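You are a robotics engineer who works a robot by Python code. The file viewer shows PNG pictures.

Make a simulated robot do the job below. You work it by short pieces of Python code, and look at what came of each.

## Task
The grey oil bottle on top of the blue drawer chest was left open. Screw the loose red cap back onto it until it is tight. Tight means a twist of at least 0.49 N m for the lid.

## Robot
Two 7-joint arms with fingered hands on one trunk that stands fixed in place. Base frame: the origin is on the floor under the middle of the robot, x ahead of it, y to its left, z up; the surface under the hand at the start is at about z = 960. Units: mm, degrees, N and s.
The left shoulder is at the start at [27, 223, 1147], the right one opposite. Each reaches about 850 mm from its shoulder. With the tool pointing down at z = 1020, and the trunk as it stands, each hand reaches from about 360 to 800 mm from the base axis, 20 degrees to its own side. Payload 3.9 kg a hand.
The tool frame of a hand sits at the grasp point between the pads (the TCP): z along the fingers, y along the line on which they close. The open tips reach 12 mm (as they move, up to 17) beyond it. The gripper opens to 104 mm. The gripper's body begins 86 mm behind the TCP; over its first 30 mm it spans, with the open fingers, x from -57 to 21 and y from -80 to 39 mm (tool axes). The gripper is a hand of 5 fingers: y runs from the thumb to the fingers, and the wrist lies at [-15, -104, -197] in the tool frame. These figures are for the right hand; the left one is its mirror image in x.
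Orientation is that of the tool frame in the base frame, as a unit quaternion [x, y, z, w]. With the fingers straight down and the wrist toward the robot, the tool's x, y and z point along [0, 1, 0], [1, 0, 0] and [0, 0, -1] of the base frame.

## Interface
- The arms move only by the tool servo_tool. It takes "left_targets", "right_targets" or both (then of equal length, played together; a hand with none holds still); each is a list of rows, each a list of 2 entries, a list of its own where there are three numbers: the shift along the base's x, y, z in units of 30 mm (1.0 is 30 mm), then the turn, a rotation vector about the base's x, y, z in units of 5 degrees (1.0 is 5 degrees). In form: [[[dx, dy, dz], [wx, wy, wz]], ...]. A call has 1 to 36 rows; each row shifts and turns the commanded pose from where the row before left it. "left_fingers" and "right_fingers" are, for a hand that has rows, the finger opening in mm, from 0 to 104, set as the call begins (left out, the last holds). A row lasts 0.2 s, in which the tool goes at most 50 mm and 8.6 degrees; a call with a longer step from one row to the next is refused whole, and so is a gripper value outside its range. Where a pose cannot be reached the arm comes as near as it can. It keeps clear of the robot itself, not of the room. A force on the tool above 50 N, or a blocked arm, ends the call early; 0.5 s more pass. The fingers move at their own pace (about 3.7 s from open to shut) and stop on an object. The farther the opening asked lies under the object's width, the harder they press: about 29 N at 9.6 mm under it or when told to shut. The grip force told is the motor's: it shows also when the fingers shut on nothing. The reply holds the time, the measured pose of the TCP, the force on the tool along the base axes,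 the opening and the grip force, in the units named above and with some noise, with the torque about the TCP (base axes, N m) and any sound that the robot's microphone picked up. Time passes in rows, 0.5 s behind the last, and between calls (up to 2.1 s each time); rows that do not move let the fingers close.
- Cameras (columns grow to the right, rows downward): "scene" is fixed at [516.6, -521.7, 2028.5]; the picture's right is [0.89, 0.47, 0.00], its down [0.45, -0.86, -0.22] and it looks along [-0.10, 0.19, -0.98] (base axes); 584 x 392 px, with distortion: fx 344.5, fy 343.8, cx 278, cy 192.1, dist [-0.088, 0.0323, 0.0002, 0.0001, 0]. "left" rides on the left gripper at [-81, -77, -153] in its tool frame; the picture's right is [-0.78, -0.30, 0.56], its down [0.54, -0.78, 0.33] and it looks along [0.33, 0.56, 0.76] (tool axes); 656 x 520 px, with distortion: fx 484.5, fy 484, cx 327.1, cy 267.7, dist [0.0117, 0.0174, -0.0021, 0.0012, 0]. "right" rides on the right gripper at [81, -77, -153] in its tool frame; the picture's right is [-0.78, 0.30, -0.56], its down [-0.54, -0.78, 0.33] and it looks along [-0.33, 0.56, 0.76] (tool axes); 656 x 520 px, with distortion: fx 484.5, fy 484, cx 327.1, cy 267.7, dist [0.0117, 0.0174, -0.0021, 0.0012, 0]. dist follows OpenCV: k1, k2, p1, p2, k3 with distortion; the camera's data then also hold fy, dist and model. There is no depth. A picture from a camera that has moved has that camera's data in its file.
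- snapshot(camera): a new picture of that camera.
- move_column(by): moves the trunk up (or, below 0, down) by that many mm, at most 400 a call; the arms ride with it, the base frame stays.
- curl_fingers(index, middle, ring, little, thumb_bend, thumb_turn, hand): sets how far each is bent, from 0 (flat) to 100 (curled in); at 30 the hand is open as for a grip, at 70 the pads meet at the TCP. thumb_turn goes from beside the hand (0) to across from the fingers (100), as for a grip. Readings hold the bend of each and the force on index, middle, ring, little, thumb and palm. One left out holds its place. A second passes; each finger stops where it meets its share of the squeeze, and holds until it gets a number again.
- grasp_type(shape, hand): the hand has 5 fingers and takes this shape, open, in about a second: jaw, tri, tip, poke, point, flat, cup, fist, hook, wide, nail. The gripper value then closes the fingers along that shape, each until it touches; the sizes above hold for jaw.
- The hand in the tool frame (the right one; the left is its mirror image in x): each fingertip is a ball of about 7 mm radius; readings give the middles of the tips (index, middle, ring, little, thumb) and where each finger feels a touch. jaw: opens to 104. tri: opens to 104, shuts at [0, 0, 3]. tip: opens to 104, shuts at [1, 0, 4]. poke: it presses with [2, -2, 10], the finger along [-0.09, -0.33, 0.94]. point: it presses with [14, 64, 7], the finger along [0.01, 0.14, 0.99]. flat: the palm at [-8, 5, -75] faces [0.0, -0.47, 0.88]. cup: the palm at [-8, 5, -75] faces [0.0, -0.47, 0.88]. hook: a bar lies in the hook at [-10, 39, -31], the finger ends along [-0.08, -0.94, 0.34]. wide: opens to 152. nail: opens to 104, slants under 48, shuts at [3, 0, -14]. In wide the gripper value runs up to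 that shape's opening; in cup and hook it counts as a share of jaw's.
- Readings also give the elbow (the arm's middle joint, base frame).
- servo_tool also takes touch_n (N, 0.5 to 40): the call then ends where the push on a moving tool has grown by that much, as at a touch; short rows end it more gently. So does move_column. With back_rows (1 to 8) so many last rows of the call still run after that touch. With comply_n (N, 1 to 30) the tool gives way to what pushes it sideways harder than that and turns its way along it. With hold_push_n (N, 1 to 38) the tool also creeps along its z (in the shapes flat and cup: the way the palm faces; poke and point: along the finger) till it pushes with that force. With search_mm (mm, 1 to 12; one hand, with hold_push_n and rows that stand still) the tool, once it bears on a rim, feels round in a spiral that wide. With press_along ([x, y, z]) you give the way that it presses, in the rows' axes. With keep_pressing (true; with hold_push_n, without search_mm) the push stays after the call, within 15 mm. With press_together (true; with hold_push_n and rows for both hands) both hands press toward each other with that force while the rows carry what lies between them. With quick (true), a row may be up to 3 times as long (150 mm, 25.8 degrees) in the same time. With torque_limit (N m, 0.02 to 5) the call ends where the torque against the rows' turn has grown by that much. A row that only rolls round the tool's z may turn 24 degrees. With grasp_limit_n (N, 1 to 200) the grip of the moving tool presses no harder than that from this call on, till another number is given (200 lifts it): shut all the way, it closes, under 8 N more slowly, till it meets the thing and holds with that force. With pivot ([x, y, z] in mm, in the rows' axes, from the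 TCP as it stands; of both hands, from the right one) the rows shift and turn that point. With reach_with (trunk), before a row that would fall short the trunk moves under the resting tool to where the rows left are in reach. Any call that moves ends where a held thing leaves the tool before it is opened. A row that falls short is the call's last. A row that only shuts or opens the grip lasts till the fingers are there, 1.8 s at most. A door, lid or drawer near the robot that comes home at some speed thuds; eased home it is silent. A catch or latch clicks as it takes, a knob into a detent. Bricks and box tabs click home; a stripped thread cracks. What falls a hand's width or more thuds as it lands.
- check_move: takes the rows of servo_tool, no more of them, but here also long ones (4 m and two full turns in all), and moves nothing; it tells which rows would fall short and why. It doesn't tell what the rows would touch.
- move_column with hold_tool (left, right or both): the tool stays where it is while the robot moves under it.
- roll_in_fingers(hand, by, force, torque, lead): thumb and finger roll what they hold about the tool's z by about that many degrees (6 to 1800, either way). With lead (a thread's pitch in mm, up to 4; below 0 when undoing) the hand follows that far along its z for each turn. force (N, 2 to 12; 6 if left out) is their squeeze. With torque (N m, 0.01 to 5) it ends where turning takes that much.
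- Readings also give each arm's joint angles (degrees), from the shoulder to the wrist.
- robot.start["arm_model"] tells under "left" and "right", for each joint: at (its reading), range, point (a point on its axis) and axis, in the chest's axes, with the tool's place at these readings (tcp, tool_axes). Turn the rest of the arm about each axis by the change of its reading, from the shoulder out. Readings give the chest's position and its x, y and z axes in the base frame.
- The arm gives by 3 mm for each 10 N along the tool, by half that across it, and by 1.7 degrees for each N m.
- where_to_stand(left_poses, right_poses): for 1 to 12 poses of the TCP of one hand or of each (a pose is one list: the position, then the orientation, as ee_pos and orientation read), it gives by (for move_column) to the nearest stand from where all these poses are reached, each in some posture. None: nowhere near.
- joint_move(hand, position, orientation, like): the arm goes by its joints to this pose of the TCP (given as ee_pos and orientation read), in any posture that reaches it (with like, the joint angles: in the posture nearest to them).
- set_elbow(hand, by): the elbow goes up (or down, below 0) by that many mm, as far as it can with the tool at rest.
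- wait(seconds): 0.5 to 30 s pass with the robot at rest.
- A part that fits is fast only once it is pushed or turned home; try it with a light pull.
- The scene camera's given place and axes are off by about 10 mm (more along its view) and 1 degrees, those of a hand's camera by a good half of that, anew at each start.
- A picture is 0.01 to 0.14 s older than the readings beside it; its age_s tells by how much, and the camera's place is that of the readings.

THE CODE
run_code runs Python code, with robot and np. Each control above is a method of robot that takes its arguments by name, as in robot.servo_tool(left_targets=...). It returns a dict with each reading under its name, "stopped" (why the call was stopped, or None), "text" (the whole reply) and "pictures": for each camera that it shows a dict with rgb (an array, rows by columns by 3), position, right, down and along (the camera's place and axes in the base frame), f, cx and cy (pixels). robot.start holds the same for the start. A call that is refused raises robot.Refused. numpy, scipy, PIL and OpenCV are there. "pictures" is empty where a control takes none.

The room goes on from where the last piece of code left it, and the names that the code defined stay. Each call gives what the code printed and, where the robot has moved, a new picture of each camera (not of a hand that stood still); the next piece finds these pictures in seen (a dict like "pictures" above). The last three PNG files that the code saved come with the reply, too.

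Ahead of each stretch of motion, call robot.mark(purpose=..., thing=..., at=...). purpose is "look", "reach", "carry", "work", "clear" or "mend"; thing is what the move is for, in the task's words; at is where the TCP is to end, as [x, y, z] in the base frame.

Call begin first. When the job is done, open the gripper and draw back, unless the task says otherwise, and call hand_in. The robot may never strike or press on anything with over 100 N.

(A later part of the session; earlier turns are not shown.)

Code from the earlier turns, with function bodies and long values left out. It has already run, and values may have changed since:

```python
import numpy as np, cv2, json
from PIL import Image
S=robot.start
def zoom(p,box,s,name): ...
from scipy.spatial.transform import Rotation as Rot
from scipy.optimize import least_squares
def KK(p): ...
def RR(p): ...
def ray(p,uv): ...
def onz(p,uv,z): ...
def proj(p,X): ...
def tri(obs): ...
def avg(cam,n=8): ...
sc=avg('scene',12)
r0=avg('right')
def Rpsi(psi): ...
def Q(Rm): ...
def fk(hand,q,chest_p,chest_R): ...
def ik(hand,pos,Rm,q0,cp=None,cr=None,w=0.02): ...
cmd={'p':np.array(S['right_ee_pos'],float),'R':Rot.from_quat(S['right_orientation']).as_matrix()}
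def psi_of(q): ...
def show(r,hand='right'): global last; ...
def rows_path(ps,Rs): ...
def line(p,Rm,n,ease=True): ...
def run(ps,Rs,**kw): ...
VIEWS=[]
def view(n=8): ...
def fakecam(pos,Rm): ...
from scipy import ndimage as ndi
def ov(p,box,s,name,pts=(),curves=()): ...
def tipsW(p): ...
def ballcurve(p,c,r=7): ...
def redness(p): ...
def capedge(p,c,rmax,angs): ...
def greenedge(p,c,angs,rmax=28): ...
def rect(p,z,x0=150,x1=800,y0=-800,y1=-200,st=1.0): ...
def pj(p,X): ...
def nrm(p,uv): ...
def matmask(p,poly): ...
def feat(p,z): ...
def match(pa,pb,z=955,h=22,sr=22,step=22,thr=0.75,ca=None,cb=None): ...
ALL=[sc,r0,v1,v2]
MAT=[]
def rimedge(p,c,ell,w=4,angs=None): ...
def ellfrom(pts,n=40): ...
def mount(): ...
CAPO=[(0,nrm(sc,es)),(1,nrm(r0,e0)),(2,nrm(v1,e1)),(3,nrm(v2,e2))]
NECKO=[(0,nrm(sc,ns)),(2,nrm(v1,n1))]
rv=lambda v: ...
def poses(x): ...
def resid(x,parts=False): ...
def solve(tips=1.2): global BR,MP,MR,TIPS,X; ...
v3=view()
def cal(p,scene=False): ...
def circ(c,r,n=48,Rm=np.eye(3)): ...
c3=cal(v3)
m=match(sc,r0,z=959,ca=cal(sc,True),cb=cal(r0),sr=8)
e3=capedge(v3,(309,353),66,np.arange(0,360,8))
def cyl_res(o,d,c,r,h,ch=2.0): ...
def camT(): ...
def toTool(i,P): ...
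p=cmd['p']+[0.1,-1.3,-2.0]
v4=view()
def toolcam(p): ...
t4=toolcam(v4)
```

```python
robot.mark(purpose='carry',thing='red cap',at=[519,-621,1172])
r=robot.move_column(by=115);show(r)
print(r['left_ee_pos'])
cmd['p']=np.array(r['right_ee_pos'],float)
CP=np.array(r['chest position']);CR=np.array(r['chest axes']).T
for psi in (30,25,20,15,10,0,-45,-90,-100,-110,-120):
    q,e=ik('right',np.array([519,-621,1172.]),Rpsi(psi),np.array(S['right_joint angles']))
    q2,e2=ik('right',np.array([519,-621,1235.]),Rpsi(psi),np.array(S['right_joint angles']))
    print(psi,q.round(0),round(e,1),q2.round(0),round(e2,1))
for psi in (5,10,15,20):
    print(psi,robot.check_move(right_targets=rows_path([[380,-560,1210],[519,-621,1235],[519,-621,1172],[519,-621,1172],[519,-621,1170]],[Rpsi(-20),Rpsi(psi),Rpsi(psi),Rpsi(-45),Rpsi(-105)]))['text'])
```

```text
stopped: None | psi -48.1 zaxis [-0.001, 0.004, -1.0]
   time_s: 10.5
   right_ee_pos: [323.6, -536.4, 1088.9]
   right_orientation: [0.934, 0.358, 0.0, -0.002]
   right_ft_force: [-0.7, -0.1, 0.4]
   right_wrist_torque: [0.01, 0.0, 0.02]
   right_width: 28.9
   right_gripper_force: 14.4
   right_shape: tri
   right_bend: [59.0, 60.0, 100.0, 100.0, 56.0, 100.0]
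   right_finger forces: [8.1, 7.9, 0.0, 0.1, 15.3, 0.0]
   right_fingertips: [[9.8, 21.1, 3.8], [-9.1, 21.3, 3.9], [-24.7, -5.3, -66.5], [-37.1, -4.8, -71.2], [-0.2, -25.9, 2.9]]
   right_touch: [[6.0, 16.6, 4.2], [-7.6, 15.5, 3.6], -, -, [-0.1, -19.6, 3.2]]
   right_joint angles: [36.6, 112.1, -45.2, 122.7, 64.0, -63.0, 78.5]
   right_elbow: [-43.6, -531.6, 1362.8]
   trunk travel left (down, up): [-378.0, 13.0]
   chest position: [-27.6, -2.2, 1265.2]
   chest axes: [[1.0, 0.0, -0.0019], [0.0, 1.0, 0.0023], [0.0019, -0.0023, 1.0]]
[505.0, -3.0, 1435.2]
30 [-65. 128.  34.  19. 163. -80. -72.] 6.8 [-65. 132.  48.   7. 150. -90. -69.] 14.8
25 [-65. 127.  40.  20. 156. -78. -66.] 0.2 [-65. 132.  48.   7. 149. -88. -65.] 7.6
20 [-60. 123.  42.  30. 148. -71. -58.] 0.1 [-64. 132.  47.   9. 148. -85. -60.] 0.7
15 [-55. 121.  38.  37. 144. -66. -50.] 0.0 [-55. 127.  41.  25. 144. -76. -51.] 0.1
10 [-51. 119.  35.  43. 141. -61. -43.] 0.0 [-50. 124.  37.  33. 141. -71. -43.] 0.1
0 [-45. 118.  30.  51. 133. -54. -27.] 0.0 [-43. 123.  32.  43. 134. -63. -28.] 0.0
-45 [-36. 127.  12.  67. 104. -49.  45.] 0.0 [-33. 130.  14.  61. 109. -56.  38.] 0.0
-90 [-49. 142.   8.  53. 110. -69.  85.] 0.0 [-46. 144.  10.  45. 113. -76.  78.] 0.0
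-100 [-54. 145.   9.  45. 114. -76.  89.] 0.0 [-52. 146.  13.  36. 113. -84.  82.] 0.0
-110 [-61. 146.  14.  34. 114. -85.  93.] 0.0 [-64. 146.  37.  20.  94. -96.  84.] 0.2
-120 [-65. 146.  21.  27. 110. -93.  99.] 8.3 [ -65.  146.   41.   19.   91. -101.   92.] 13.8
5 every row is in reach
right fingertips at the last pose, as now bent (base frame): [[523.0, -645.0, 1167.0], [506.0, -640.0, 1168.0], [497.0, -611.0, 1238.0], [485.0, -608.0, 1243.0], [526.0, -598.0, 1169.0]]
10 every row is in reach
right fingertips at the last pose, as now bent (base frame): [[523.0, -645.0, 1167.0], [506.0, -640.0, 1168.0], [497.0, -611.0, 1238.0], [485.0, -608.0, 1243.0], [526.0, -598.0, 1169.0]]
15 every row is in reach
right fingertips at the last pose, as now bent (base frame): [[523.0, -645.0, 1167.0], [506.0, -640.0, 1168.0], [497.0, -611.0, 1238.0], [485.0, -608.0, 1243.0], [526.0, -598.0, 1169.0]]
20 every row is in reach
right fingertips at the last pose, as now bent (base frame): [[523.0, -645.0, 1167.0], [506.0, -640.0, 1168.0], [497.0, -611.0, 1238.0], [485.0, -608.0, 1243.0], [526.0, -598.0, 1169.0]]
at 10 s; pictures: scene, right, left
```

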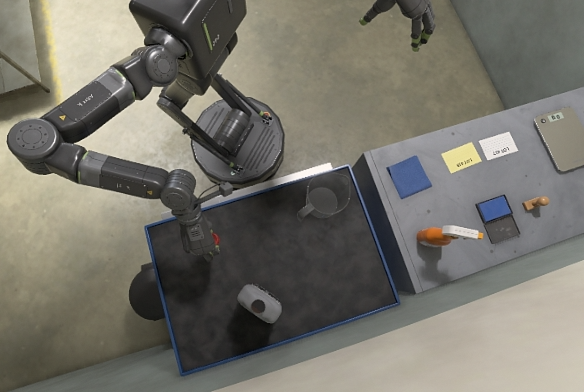

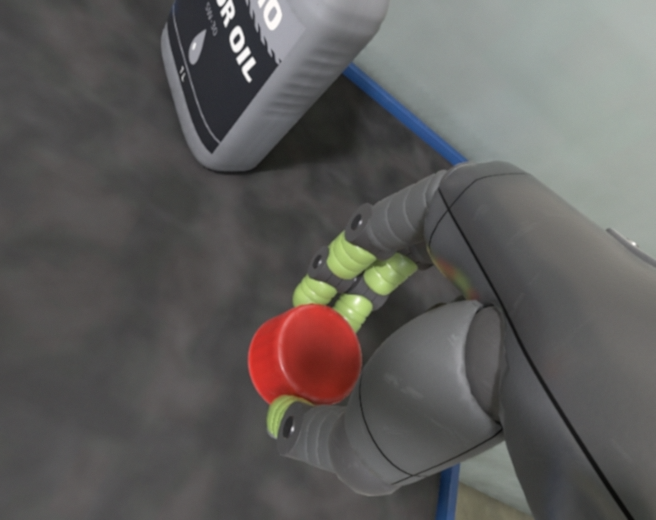

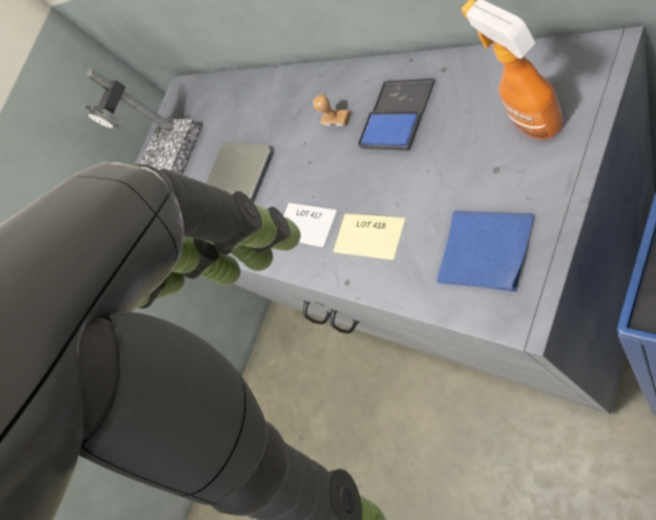

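```python
v5=view()
n=12
t=np.arange(1,n+1)/n;t=0.5*t+0.5*(3*t*t-2*t**3)
A=cmd['p'].copy();B=np.array([365,-555,1240.]);C=np.array([518.7,-621.5,1235.])
ps=[(1-s)**2*A+2*s*(1-s)*B+s*s*C for s in t];Rs=[Rpsi(-48+60*s) for s in t]
r=run(ps,Rs)
v6=view();c6=cal(v6);t6=toolcam(v6)
ov(v6,(170,260,400,480),4,'a.png',curves=[pj(c6,circ(X[17:20],X[20]))])
```

```text
stopped: None | psi 11.8 zaxis [-0.001, -0.002, -1.0]
   time_s: 14.3
   right_ee_pos: [520.7, -624.1, 1235.3]
   right_orientation: [0.631, 0.776, -0.001, 0.0]
   right_ft_force: [-0.9, -0.2, 0.0]
   right_wrist_torque: [-0.02, -0.02, 0.02]
   right_width: 29.1
   right_gripper_force: 15.4
   right_shape: tri
   right_bend: [59.0, 60.0, 100.0, 100.0, 56.0, 100.0]
   right_finger forces: [8.4, 8.3, 0.0, 0.1, 15.1, 0.0]
   right_fingertips: [[9.8, 21.1, 3.8], [-9.1, 21.3, 3.9], [-24.7, -5.3, -66.5], [-37.1, -4.8, -71.2], [-0.2, -25.9, 2.9]]
   right_touch: [[7.0, 17.1, 4.1], [-6.8, 16.8, 3.9], -, -, [-0.4, -20.2, 3.3]]
   right_joint angles: [94.9, 52.5, -27.4, 30.2, 55.3, -94.0, -42.4]
   right_elbow: [213.4, -476.7, 1300.8]
   right joints allow a turn about the tool's z of: [120.0, 0.0]
   trunk travel left (down, up): [-378.0, 13.0]
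   chest position: [-27.0, -2.7, 1264.0]
   chest axes: [[1.0, 0.0, -0.0029], [0.0, 1.0, 0.0026], [0.0029, -0.0026, 1.0]]
at 14 s; pictures: scene, right, a.png
```

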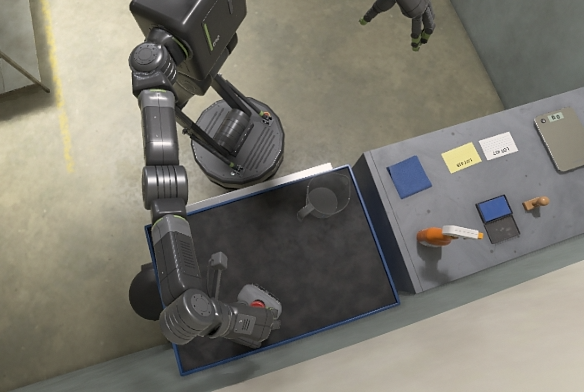

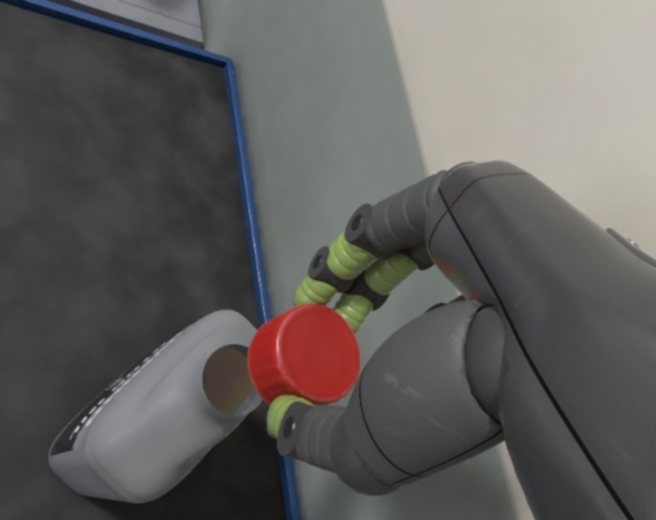

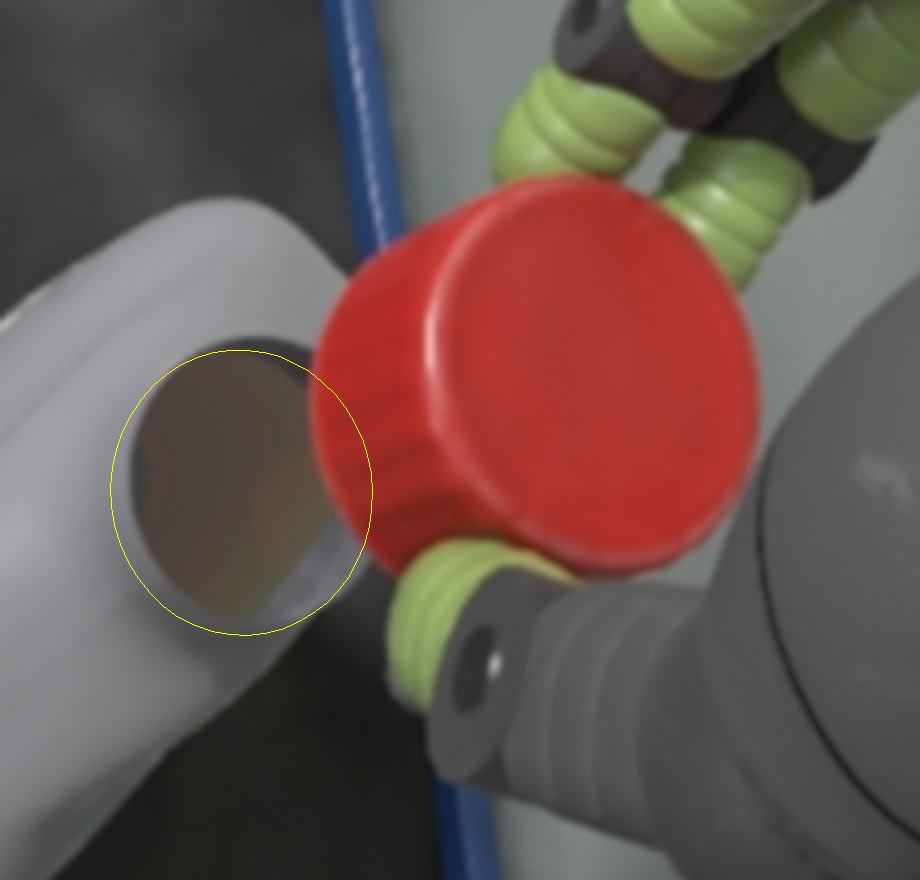

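```python
g=(np.array([(131,470),(150,395),(200,350),(255,336),(300,345),(150,555),(200,605),(255,622),(320,605),(365,560)])+0.5)/4-0.5+[170,260]
el=[(a,b) for a,b in ellfrom(g,60)]
n6=rimedge(v6,None,el,2.5)
im=v6['rgb'].astype(int);redm=ndi.binary_dilation(im[...,0]-im[...,1]>50,iterations=4)
n6=np.array([q for q in n6 if not redm[int(round(q[1])),int(round(q[0]))]])
ov(v6,(190,330,280,430),10,'a.png',pts=n6)
v5['mask']=matmask(v5,[(3,3),(155,3),(165,110),(205,180),(300,190),(280,300),(240,330),(240,515),(3,515)])
v6['mask']=matmask(v6,[(3,15),(218,75),(245,300),(205,305),(60,410),(35,460),(3,470)])
ALL+= [v5,v6]
for i,j in ((1,5),(2,5),(3,5),(4,5),(0,6),(1,6),(2,6)):
    m=match(ALL[i],ALL[j],z=959,ca=cal(ALL[i],i==0),cb=cal(ALL[j]),sr=8);print(i,j,None if m is None else len(m[0]))
    if m is not None: MAT.append((i,j)+m)
NECKO.append((6,nrm(v6,n6)))
solve()
print('neck in tool',toTool(6,X[17:20]),'cap on mat in tool',toTool(4,[X[13],X[14],X[12]]))
for p in VIEWS:
    Rm=Rot.from_quat(p['q']).as_matrix();print(Rm.T@(p['position']-p['tcp']),np.degrees(Rot.from_matrix(Rm.T@RR(p)@MR.T).as_rotvec()))
def heldcap(p,draw=None,fix=False):
    ang=np.array([a for a in np.arange(0,360,5) if not 80<a<135]);e=capedge(p,(305,354),66,ang)
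    o,R=camT();d=nrm(p,e)@R.T
    def f(x):
        M=rv([x[3],x[4],0]);r=cyl_res(M.T@(o-x[:3]),d@M,np.array([0,0,0.]),X[15],0)*0
        F=np.diag([1,-1,-1.]);return np.r_[cyl_res(F@M.T@(o-x[:3]),d@M@F,np.array([0,0,X[16]]),X[15],X[16])/0.38-X[22],x[3:5]*(10 if fix else 0.05)]
    s=least_squares(f,[0,0,15,0,0],loss='soft_l1',f_scale=0.5)
    print('cap bottom centre in tool',s.x[:3],'tilt',s.x[3:],'rms',np.sqrt(np.mean(s.fun**2)).round(2),'sd',(np.sqrt(np.diag(np.linalg.inv(s.jac.T@s.jac)))*0.4))
    if draw: ov(p,(235,290,375,420),7,draw,pts=e,curves=[pj(toolcam(p),circ(s.x[:3]+rv([s.x[3],s.x[4],0])@[0,0,-h],X[15]-dr,Rm=rv([s.x[3],s.x[4],0]))) for h,dr in ((0,0),(X[16]-0.6,0.6))])
    return s.x
heldcap(v4);heldcap(v4,fix=True);heldcap(v5);hc=heldcap(v6,'b.png')
```

```text
1 5 18
2 5 33
3 5 32
4 5 21
0 6 71
1 6 27
2 6 28
scene [-1.14 -0.89 -1.73 -0.    0.44  0.18] +- [3.39 4.18 2.66 0.23 0.19 0.2 ]
hand [ 5.11  1.47  0.39 -0.36  0.43 -0.06] +- [0.64 0.65 1.52 0.13 0.13 0.17]
zt [958.61] +- [1.58]
cap xy r h [ 324.92 -537.37   19.84   21.54] +- [0.59 1.11 0.12 0.3 ]
neck xyz r [ 519.17 -621.69 1170.67   17.04] +- [0.83 0.93 1.37 0.09]
tip r, bias [ 6.78 -0.27] +- [0.4  0.13]
[[ 0.28 -0.12  0.42 -0.09 -0.05 -0.03]
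 [ 0.17  0.   -0.14  0.02 -0.02  0.1 ]
 [-0.25 -0.98  0.23 -0.04  0.01  0.03]
 [ 0.17  0.62 -0.23  0.02 -0.01  0.  ]
 [ 0.3  -0.09 -0.04 -0.   -0.02  0.01]
 [-0.83  0.41 -0.23  0.04  0.1  -0.08]]
{'prior': 0.57, 'm0_1': 0.95, 'm0_2': 0.56, 'm0_3': 0.55, 'm1_2': 0.35, 'm1_3': 0.3, 'm2_3': 0.19, 'm1_4': 0.3, 'm2_4': 0.29, 'm3_4': 0.2, 'm1_5': 0.2, 'm2_5': 0.19, 'm3_5': 0.19, 'm4_5': 0.23, 'm0_6': 0.37, 'm1_6': 0.86, 'm2_6': 1.0, 'c0': 0.46, 'c1': 0.58, 'c2': 0.21, 'c3': 0.32, 'c4': 0.55, 'n0': 0.35, 'n2': 0.55, 'n6': 0.33, 'p0': 0.31, 't0': 0.9, 't1': 0.54, 't2': 0.11, 't3': 0.29}
neck in tool [ 3.09 -1.48 65.54] cap on mat in tool [-0.87  2.18 17.39]
[  83.92  -76.38 -152.99] [0.15 0.12 0.06]
[  84.08  -78.43 -152.77] [-0.04 -0.02  0.06]
[  83.68  -77.91 -152.29] [-0.06  0.01 -0.06]
[  81.9   -76.97 -151.4 ] [0.06 0.05 0.04]
[  82.52  -77.36 -152.4 ] [-0.02  0.08 -0.02]
[  82.66  -75.85 -152.4 ] [-0.05  0.   -0.05]
[  82.68  -75.42 -153.59] [-0.07 -0.16 -0.04]
cap bottom centre in tool [ 0.55 -0.03 16.6 ] tilt [-1.06 -0.82] rms 1.01 sd [0.14 0.2  0.19 0.99 0.72]
cap bottom centre in tool [ 0.69 -0.23 16.53] tilt [-0. -0.] rms 1.01 sd [0.08 0.1  0.18 0.04 0.04]
cap bottom centre in tool [ 0.25 -0.33 17.09] tilt [-2.3 -1. ] rms 0.87 sd [0.14 0.2  0.2  1.05 0.82]
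cap bottom centre in tool [-0.12 -0.14 18.35] tilt [-0.78 -2.  ] rms 0.98 sd [0.13 0.2  0.19 0.95 0.68]
at 14 s; pictures: a.png, b.png
```

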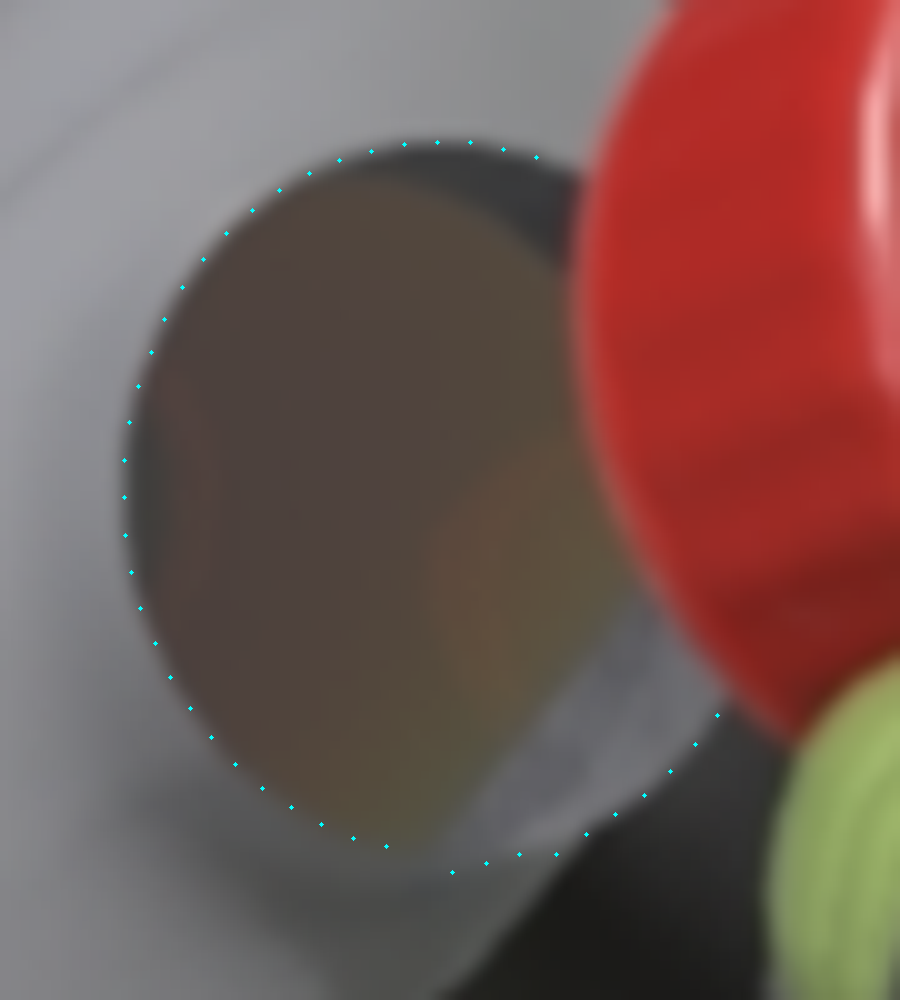

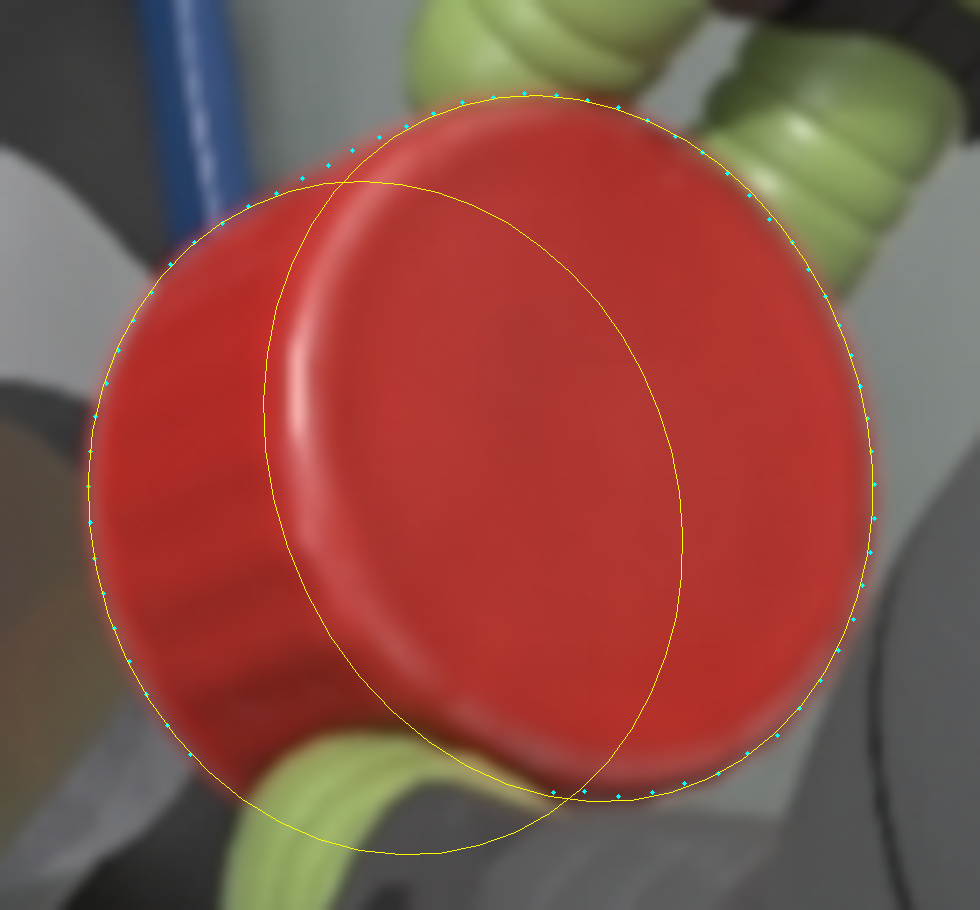

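```python
r=run(*line(cmd['p']+[-1.65,2.5,-40],cmd['R'],4))
v7=view();c7=cal(v7);t7=toolcam(v7)
mo,mR=camT()
def inTool(p,P):
    c=cal(p);mo,mR=camT();return mo+mR@(RR(c).T@(np.array(P)-c['position']))
print('neck in tool',inTool(v7,X[17:20]))
heldcap(v7,fix=True)
ov(v7,(200,290,380,440),6,'a.png',curves=[pj(c7,circ(X[17:20],X[20]))])
```

```text
stopped: None | psi 11.8 zaxis [0.006, -0.005, -1.0]
   time_s: 15.6
   right_ee_pos: [517.5, -619.4, 1199.6]
   right_orientation: [0.631, 0.776, 0.0, 0.004]
   right_ft_force: [1.8, -1.7, 3.4]
   right_wrist_torque: [-0.01, -0.1, -0.03]
   right_width: 29.2
   right_gripper_force: 16.1
   right_shape: tri
   right_bend: [59.0, 60.0, 100.0, 100.0, 56.0, 100.0]
   right_finger forces: [8.3, 9.0, 0.0, 0.1, 15.6, 0.0]
   right_fingertips: [[9.8, 21.1, 3.8], [-9.1, 19.8, 3.5], [-24.7, -5.3, -66.5], [-37.1, -4.8, -71.2], [-0.2, -25.9, 2.9]]
   right_touch: [[6.8, 16.6, 4.8], [-8.1, 16.2, 3.7], -, -, [-0.6, -21.1, 3.6]]
   right_joint angles: [82.7, 55.9, -23.1, 40.5, 60.2, -92.4, -38.7]
   right_elbow: [201.9, -488.3, 1257.2]
   right joints allow a turn about the tool's z of: [120.0, -10.0]
   trunk travel left (down, up): [-378.0, 13.0]
   chest position: [-27.9, -3.3, 1263.3]
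   chest axes: [[1.0, 0.0, -0.0024], [0.0001, 1.0, 0.0023], [0.0024, -0.0023, 1.0]]
neck in tool [-1.44 -0.45 28.32]
cap bottom centre in tool [ 0.15 -0.52 17.59] tilt [ 0.   -0.01] rms 1.67 sd [0.1  0.12 0.2  0.04 0.04]
at 16 s; pictures: scene, right, a.png
```

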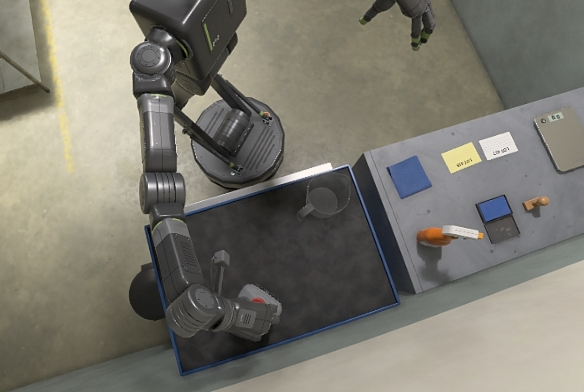

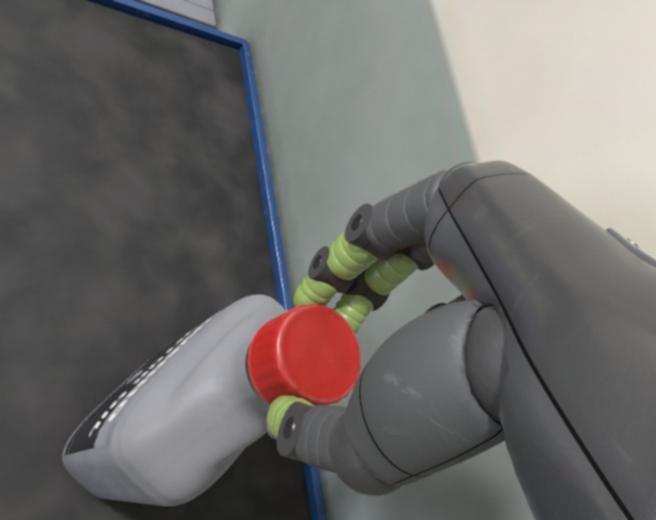

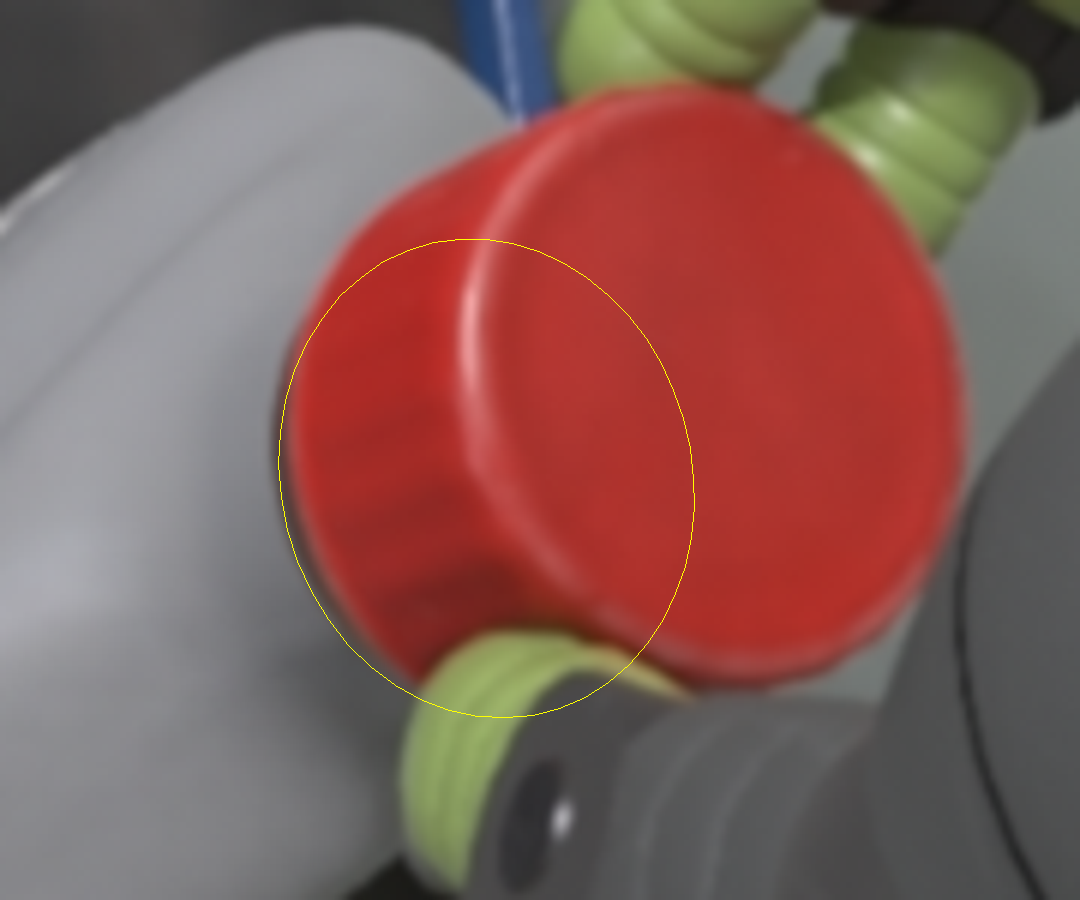

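```python
show(robot.wait(seconds=0.5))
v8=view();c8=cal(v8)
print(cmd['p'],'neck in tool',inTool(v8,X[17:20]))
heldcap(v8,fix=True)
ov(v8,(200,290,380,440),6,'a.png',curves=[pj(c8,circ(X[17:20],X[20]))])
```

```text
stopped: None | psi 11.8 zaxis [0.006, -0.005, -1.0]
   time_s: 16.1
   right_ee_pos: [517.5, -619.7, 1199.6]
   right_orientation: [0.631, 0.776, 0.0, 0.004]
   right_ft_force: [-0.5, -1.0, 3.9]
   right_mean force: [-0.11, -1.04, 4.16]
   right_wrist_torque: [0.04, -0.05, 0.0]
   right_width: 29.2
   right_gripper_force: 16.5
   right_shape: tri
   right_bend: [59.0, 60.0, 100.0, 100.0, 56.0, 100.0]
   right_finger forces: [8.3, 8.9, 0.0, 0.0, 15.7, 0.0]
   right_fingertips: [[9.8, 21.1, 3.8], [-9.1, 19.8, 3.5], [-24.7, -5.3, -66.5], [-37.1, -4.8, -71.2], [0.5, -25.4, 3.4]]
   right_touch: [[7.3, 17.5, 3.7], [-8.2, 15.9, 3.1], -, -, [-0.7, -20.7, 3.1]]
   right_joint angles: [82.7, 55.9, -23.1, 40.4, 60.2, -92.4, -38.7]
   right_elbow: [201.9, -488.3, 1257.2]
   trunk travel left (down, up): [-378.0, 13.0]
   chest position: [-27.8, -3.4, 1263.3]
   chest axes: [[1.0, -0.0001, -0.0024], [0.0001, 1.0, 0.0024], [0.0024, -0.0024, 1.0]]
[ 517.05 -619.   1195.  ] neck in tool [-1.15 -0.47 28.32]
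cap bottom centre in tool [ 0.14 -0.58 17.57] tilt [ 0.   -0.01] rms 1.68 sd [0.1  0.13 0.21 0.04 0.04]
at 16 s; pictures: scene, a.png
```

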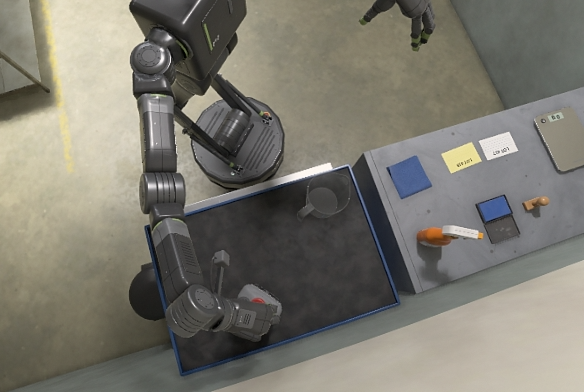

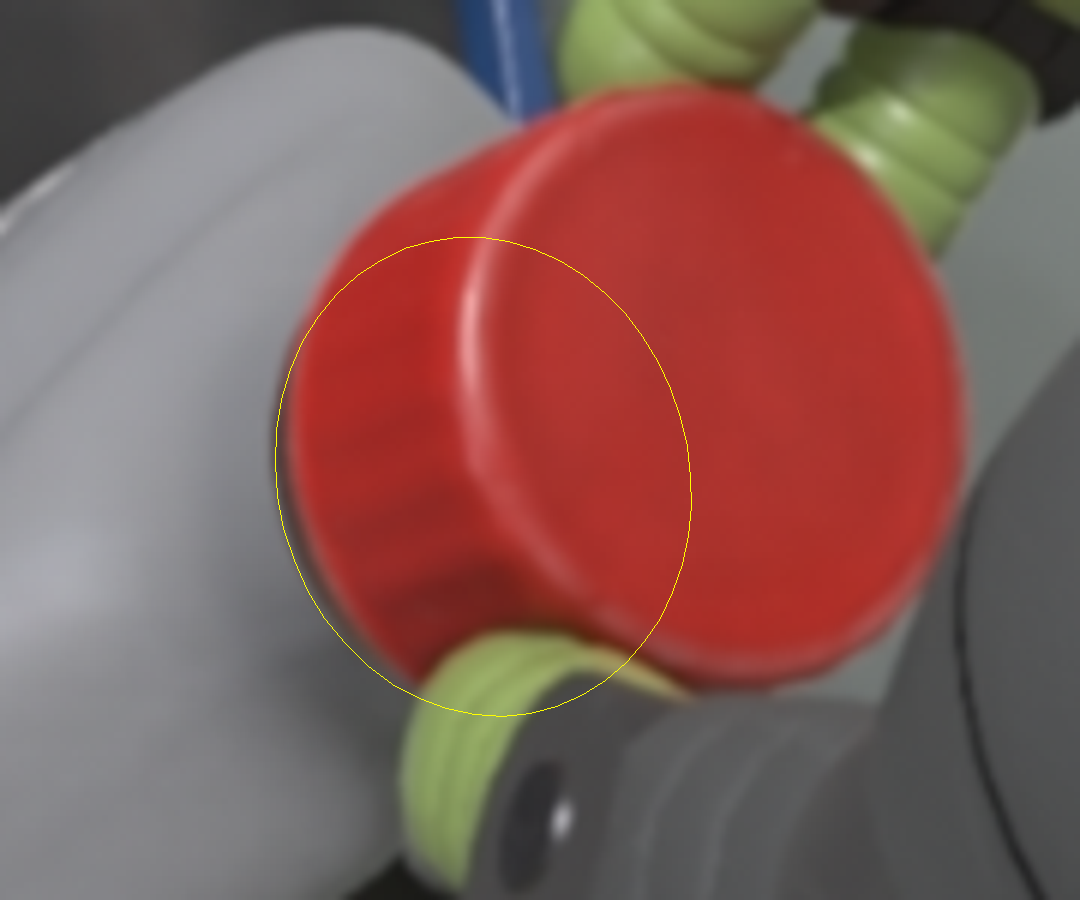

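```python
a=cmd['p']
r=run([a+[0.5,-0.3,2.0],a+[1.5,-1.0,2.0],a+[1.5,-1.0,2.0],a+[1.5,-1.0,2.0]],[cmd['R']]*4)
def chk(name='a.png'):
    v=view();c=cal(v)
    print('cmd',cmd['p'],'neck in tool',inTool(v,X[17:20]))
    heldcap(v,fix=True)
    ov(v,(200,290,380,440),6,name,curves=[pj(c,circ(X[17:20],X[20]))]);return v
v9=chk()
```

```text
stopped: None | psi 11.8 zaxis [-0.001, -0.004, -1.0]
   time_s: 17.0
   right_ee_pos: [519.7, -620.3, 1198.5]
   right_orientation: [0.631, 0.776, -0.002, 0.001]
   right_ft_force: [-0.2, 0.2, 0.4]
   right_mean force: [0.97, -0.39, 0.12]
   right_wrist_torque: [0.05, -0.02, 0.0]
   right_width: 29.2
   right_gripper_force: 16.1
   right_shape: tri
   right_bend: [59.0, 60.0, 100.0, 100.0, 56.0, 100.0]
   right_finger forces: [8.6, 8.4, 0.0, 0.1, 15.2, 0.2]
   right_fingertips: [[9.8, 21.1, 3.8], [-9.1, 20.2, 3.6], [-24.7, -5.3, -66.5], [-37.1, -4.8, -71.2], [0.5, -24.7, 2.9]]
   right_touch: [[6.4, 17.5, 3.3], [-7.6, 16.2, 2.8], -, -, [0.3, -20.6, 3.9]]
   right_joint angles: [83.8, 55.4, -23.5, 39.0, 59.6, -92.4, -39.4]
   right_elbow: [203.7, -489.0, 1261.7]
   right joints allow a turn about the tool's z of: [120.0, -10.0]
   trunk travel left (down, up): [-378.0, 13.0]
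   chest position: [-27.3, -2.3, 1263.7]
   chest axes: [[1.0, 0.0001, -0.0031], [-0.0001, 1.0, 0.0027], [0.0031, -0.0027, 1.0]]
cmd [ 518.55 -620.   1197.  ] neck in tool [ 0.43 -1.41 26.66]
cap bottom centre in tool [ 0.15 -0.48 18.09] tilt [ 0.01 -0.02] rms 1.72 sd [0.1  0.12 0.21 0.04 0.05]
at 17 s; pictures: scene, a.png
```

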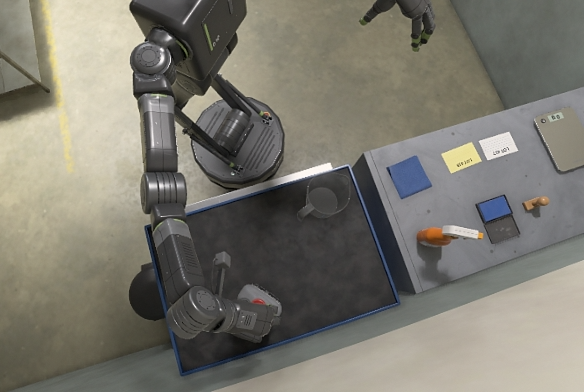

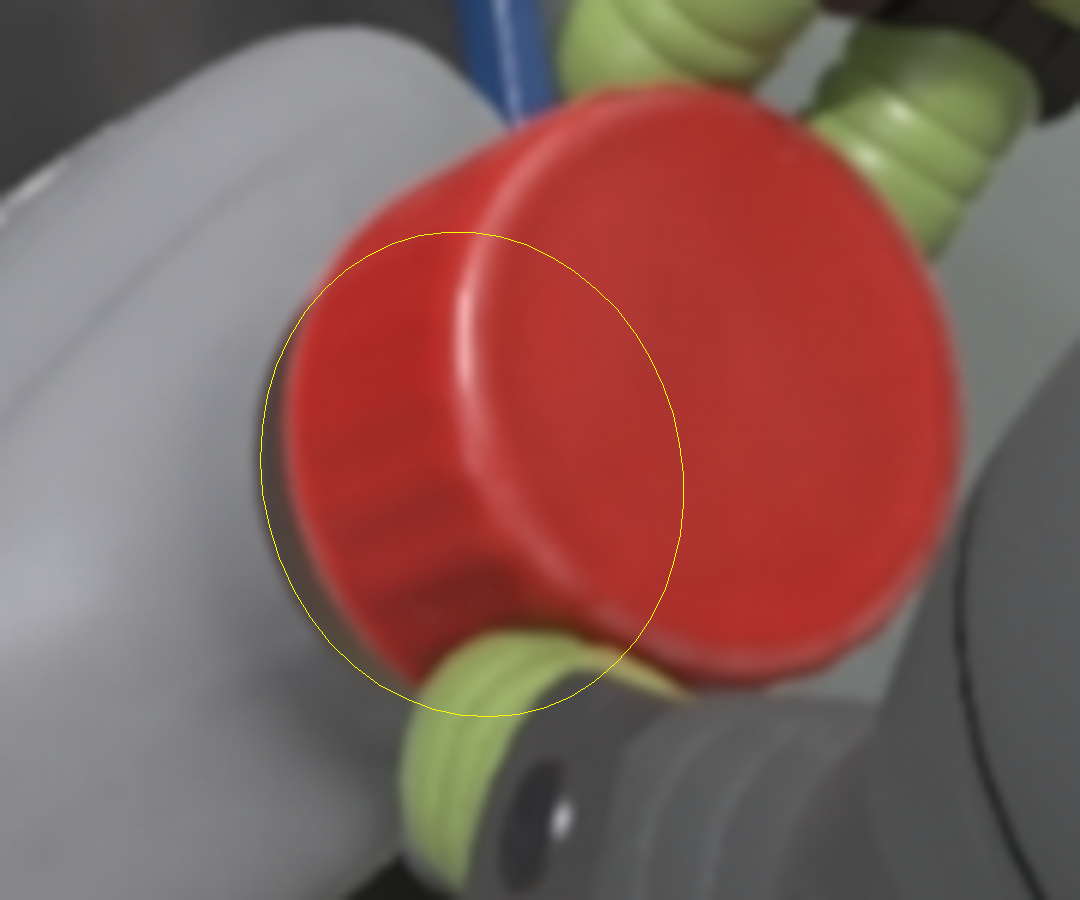

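```python
a=cmd['p'].copy()
r=run([a+[-0.02*k,-0.02*k,-2.0*k] for k in range(1,13)],[cmd['R']]*12,touch_n=5)
v10=chk()
```

```text
stopped: stopped in row 11 (right hand): the force on the tool changed by as much as was asked; the commanded pose now lies on the row's line, as far along as the tool got | psi 11.9 zaxis [0.009, -0.002, -1.0]
   time_s: 19.7
   right_ee_pos: [519.0, -620.9, 1182.2]
   right_orientation: [0.63, 0.777, 0.002, 0.004]
   right_ft_force: [1.0, -1.3, 1.6]
   right_wrist_torque: [-0.02, -0.11, 0.0]
   right_width: 29.9
   right_gripper_force: 17.5
   right_shape: tri
   right_bend: [59.0, 59.0, 100.0, 100.0, 57.0, 100.0]
   right_finger forces: [10.6, 9.4, 0.0, 0.1, 16.1, 0.0]
   right_fingertips: [[9.8, 21.1, 3.8], [-8.2, 21.2, 3.8], [-24.7, -5.3, -66.5], [-37.1, -4.8, -71.2], [0.5, -24.7, 2.9]]
   right_touch: [[6.9, 17.3, 3.7], [-7.2, 17.8, 4.0], -, -, [-0.1, -20.2, 2.5]]
   right_joint angles: [79.4, 56.4, -21.8, 41.8, 61.4, -91.0, -38.8]
   right_elbow: [198.3, -489.7, 1248.8]
   right joints allow a turn about the tool's z of: [130.0, -10.0]
   trunk travel left (down, up): [-378.0, 13.0]
   chest position: [-27.6, -2.3, 1263.7]
   chest axes: [[1.0, 0.0, -0.0028], [0.0, 1.0, 0.0027], [0.0028, -0.0027, 1.0]]
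   stopped in row 11 (right hand): the force on the tool changed by as much as was asked; the commanded pose now lies on the row's line, as far along as the tool got
cmd [ 518.31 -620.24 1173.  ] neck in tool [-0.49 -1.42 10.72]
cap bottom centre in tool [ 0.16 -0.17 17.94] tilt [-0. -0.] rms 0.66 sd [0.09 0.1  0.18 0.04 0.04]
at 20 s; pictures: scene, right, a.png
```

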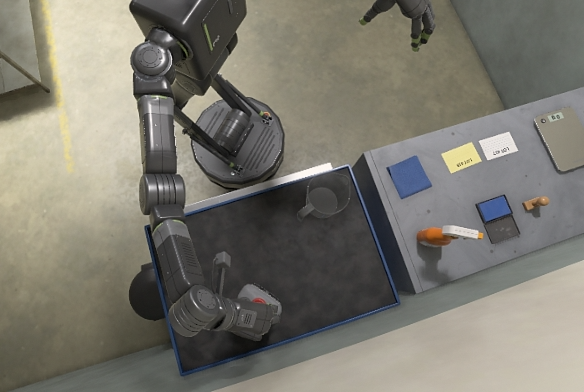

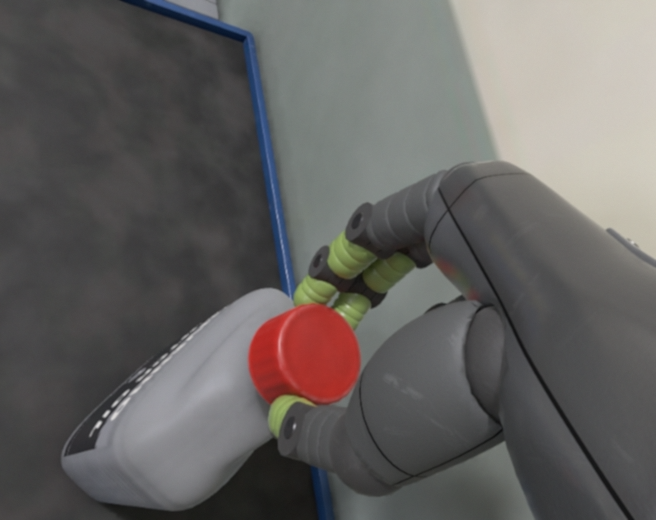

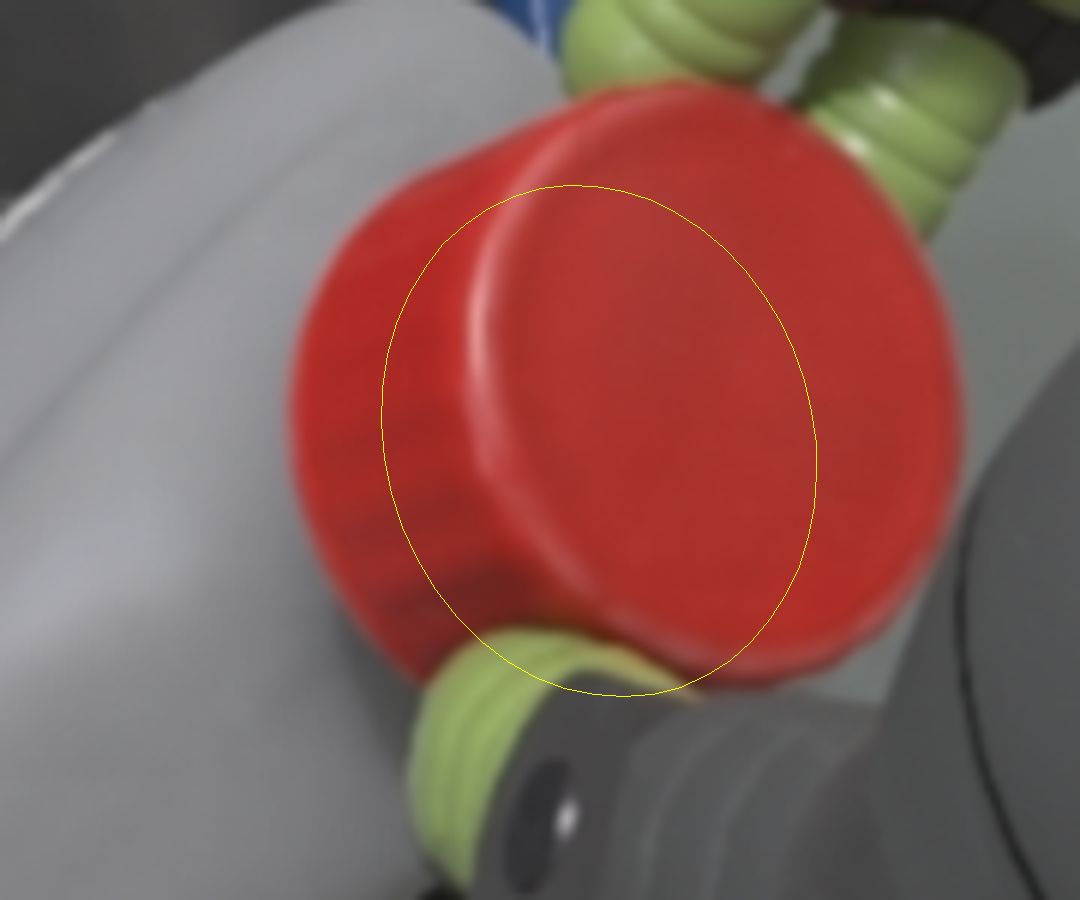

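```python
def turnrows(total,n,ease=True):
    t=np.arange(0,n+1)/n
    if ease: t=0.7*t+0.3*(3*t*t-2*t**3)
    return [[[0,0,0],[0,0,float(d)/5]] for d in np.diff(t)*total]
rows=turnrows(-116,16)
ck=robot.check_move(right_targets=rows)['text'];print(ck)
def bottleview(v,name):
    s=avg('scene',4);a=Image.fromarray(sc['rgb']).crop((200,250,320,360)).resize((600,550),Image.BICUBIC);b=Image.fromarray(s['rgb']).crop((200,250,320,360)).resize((600,550),Image.BICUBIC)
    Image.fromarray(np.hstack([np.array(a),np.array(b)])).save(name)
if ck.startswith('every row'):
    robot.mark(purpose='work',thing='red cap',at=[519,-621,1181])
    r=robot.servo_tool(right_targets=rows,hold_push_n=5,torque_limit=0.25);show(r)
    v11=chk();bottleview(v11,'b.png')
```

```text
every row is in reach
right fingertips at the last pose, as now bent (base frame): [[523.0, -644.0, 1179.0], [505.0, -639.0, 1179.0], [496.0, -610.0, 1249.0], [485.0, -607.0, 1254.0], [525.0, -597.0, 1180.0]]
stopped: None | psi -104.0 zaxis [0.002, -0.002, -1.0]
   time_s: 23.4
   right_ee_pos: [519.8, -620.0, 1182.0]
   right_orientation: [0.993, -0.122, 0.001, 0.001]
   right_ft_force: [-0.6, 1.0, 5.2]
   right_wrist_torque: [-0.02, 0.02, 0.04]
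   right_width: 29.8
   right_gripper_force: 16.8
   right_shape: tri
   right_bend: [59.0, 60.0, 100.0, 100.0, 57.0, 100.0]
   right_finger forces: [9.8, 9.2, 0.0, 0.0, 17.0, 0.0]
   right_fingertips: [[9.8, 21.1, 3.8], [-8.2, 21.2, 3.8], [-24.7, -5.3, -66.5], [-37.1, -4.8, -71.2], [-1.5, -25.2, 3.4]]
   right_touch: [[6.5, 16.6, 3.5], [-6.5, 16.5, 4.1], -, -, [-0.9, -20.7, 2.6]]
   right_joint angles: [84.2, 41.1, -33.6, 41.1, 2.8, -111.1, 72.3]
   right_elbow: [263.5, -429.1, 1253.1]
   right joints allow a turn about the tool's z of: [10.0, -130.0]
   trunk travel left (down, up): [-378.0, 13.0]
   chest position: [-27.4, -0.9, 1263.3]
   chest axes: [[1.0, 0.0, -0.0029], [0.0, 1.0, 0.0016], [0.0029, -0.0016, 1.0]]
cmd [ 518.31 -620.24 1173.  ] neck in tool [ 1.39  1.12 11.98]
cap bottom centre in tool [ 0.13 -0.89 16.69] tilt [-0.01  0.01] rms 0.65 sd [0.09 0.1  0.18 0.04 0.04]
at 23 s; pictures: scene, right, a.png, b.png
```

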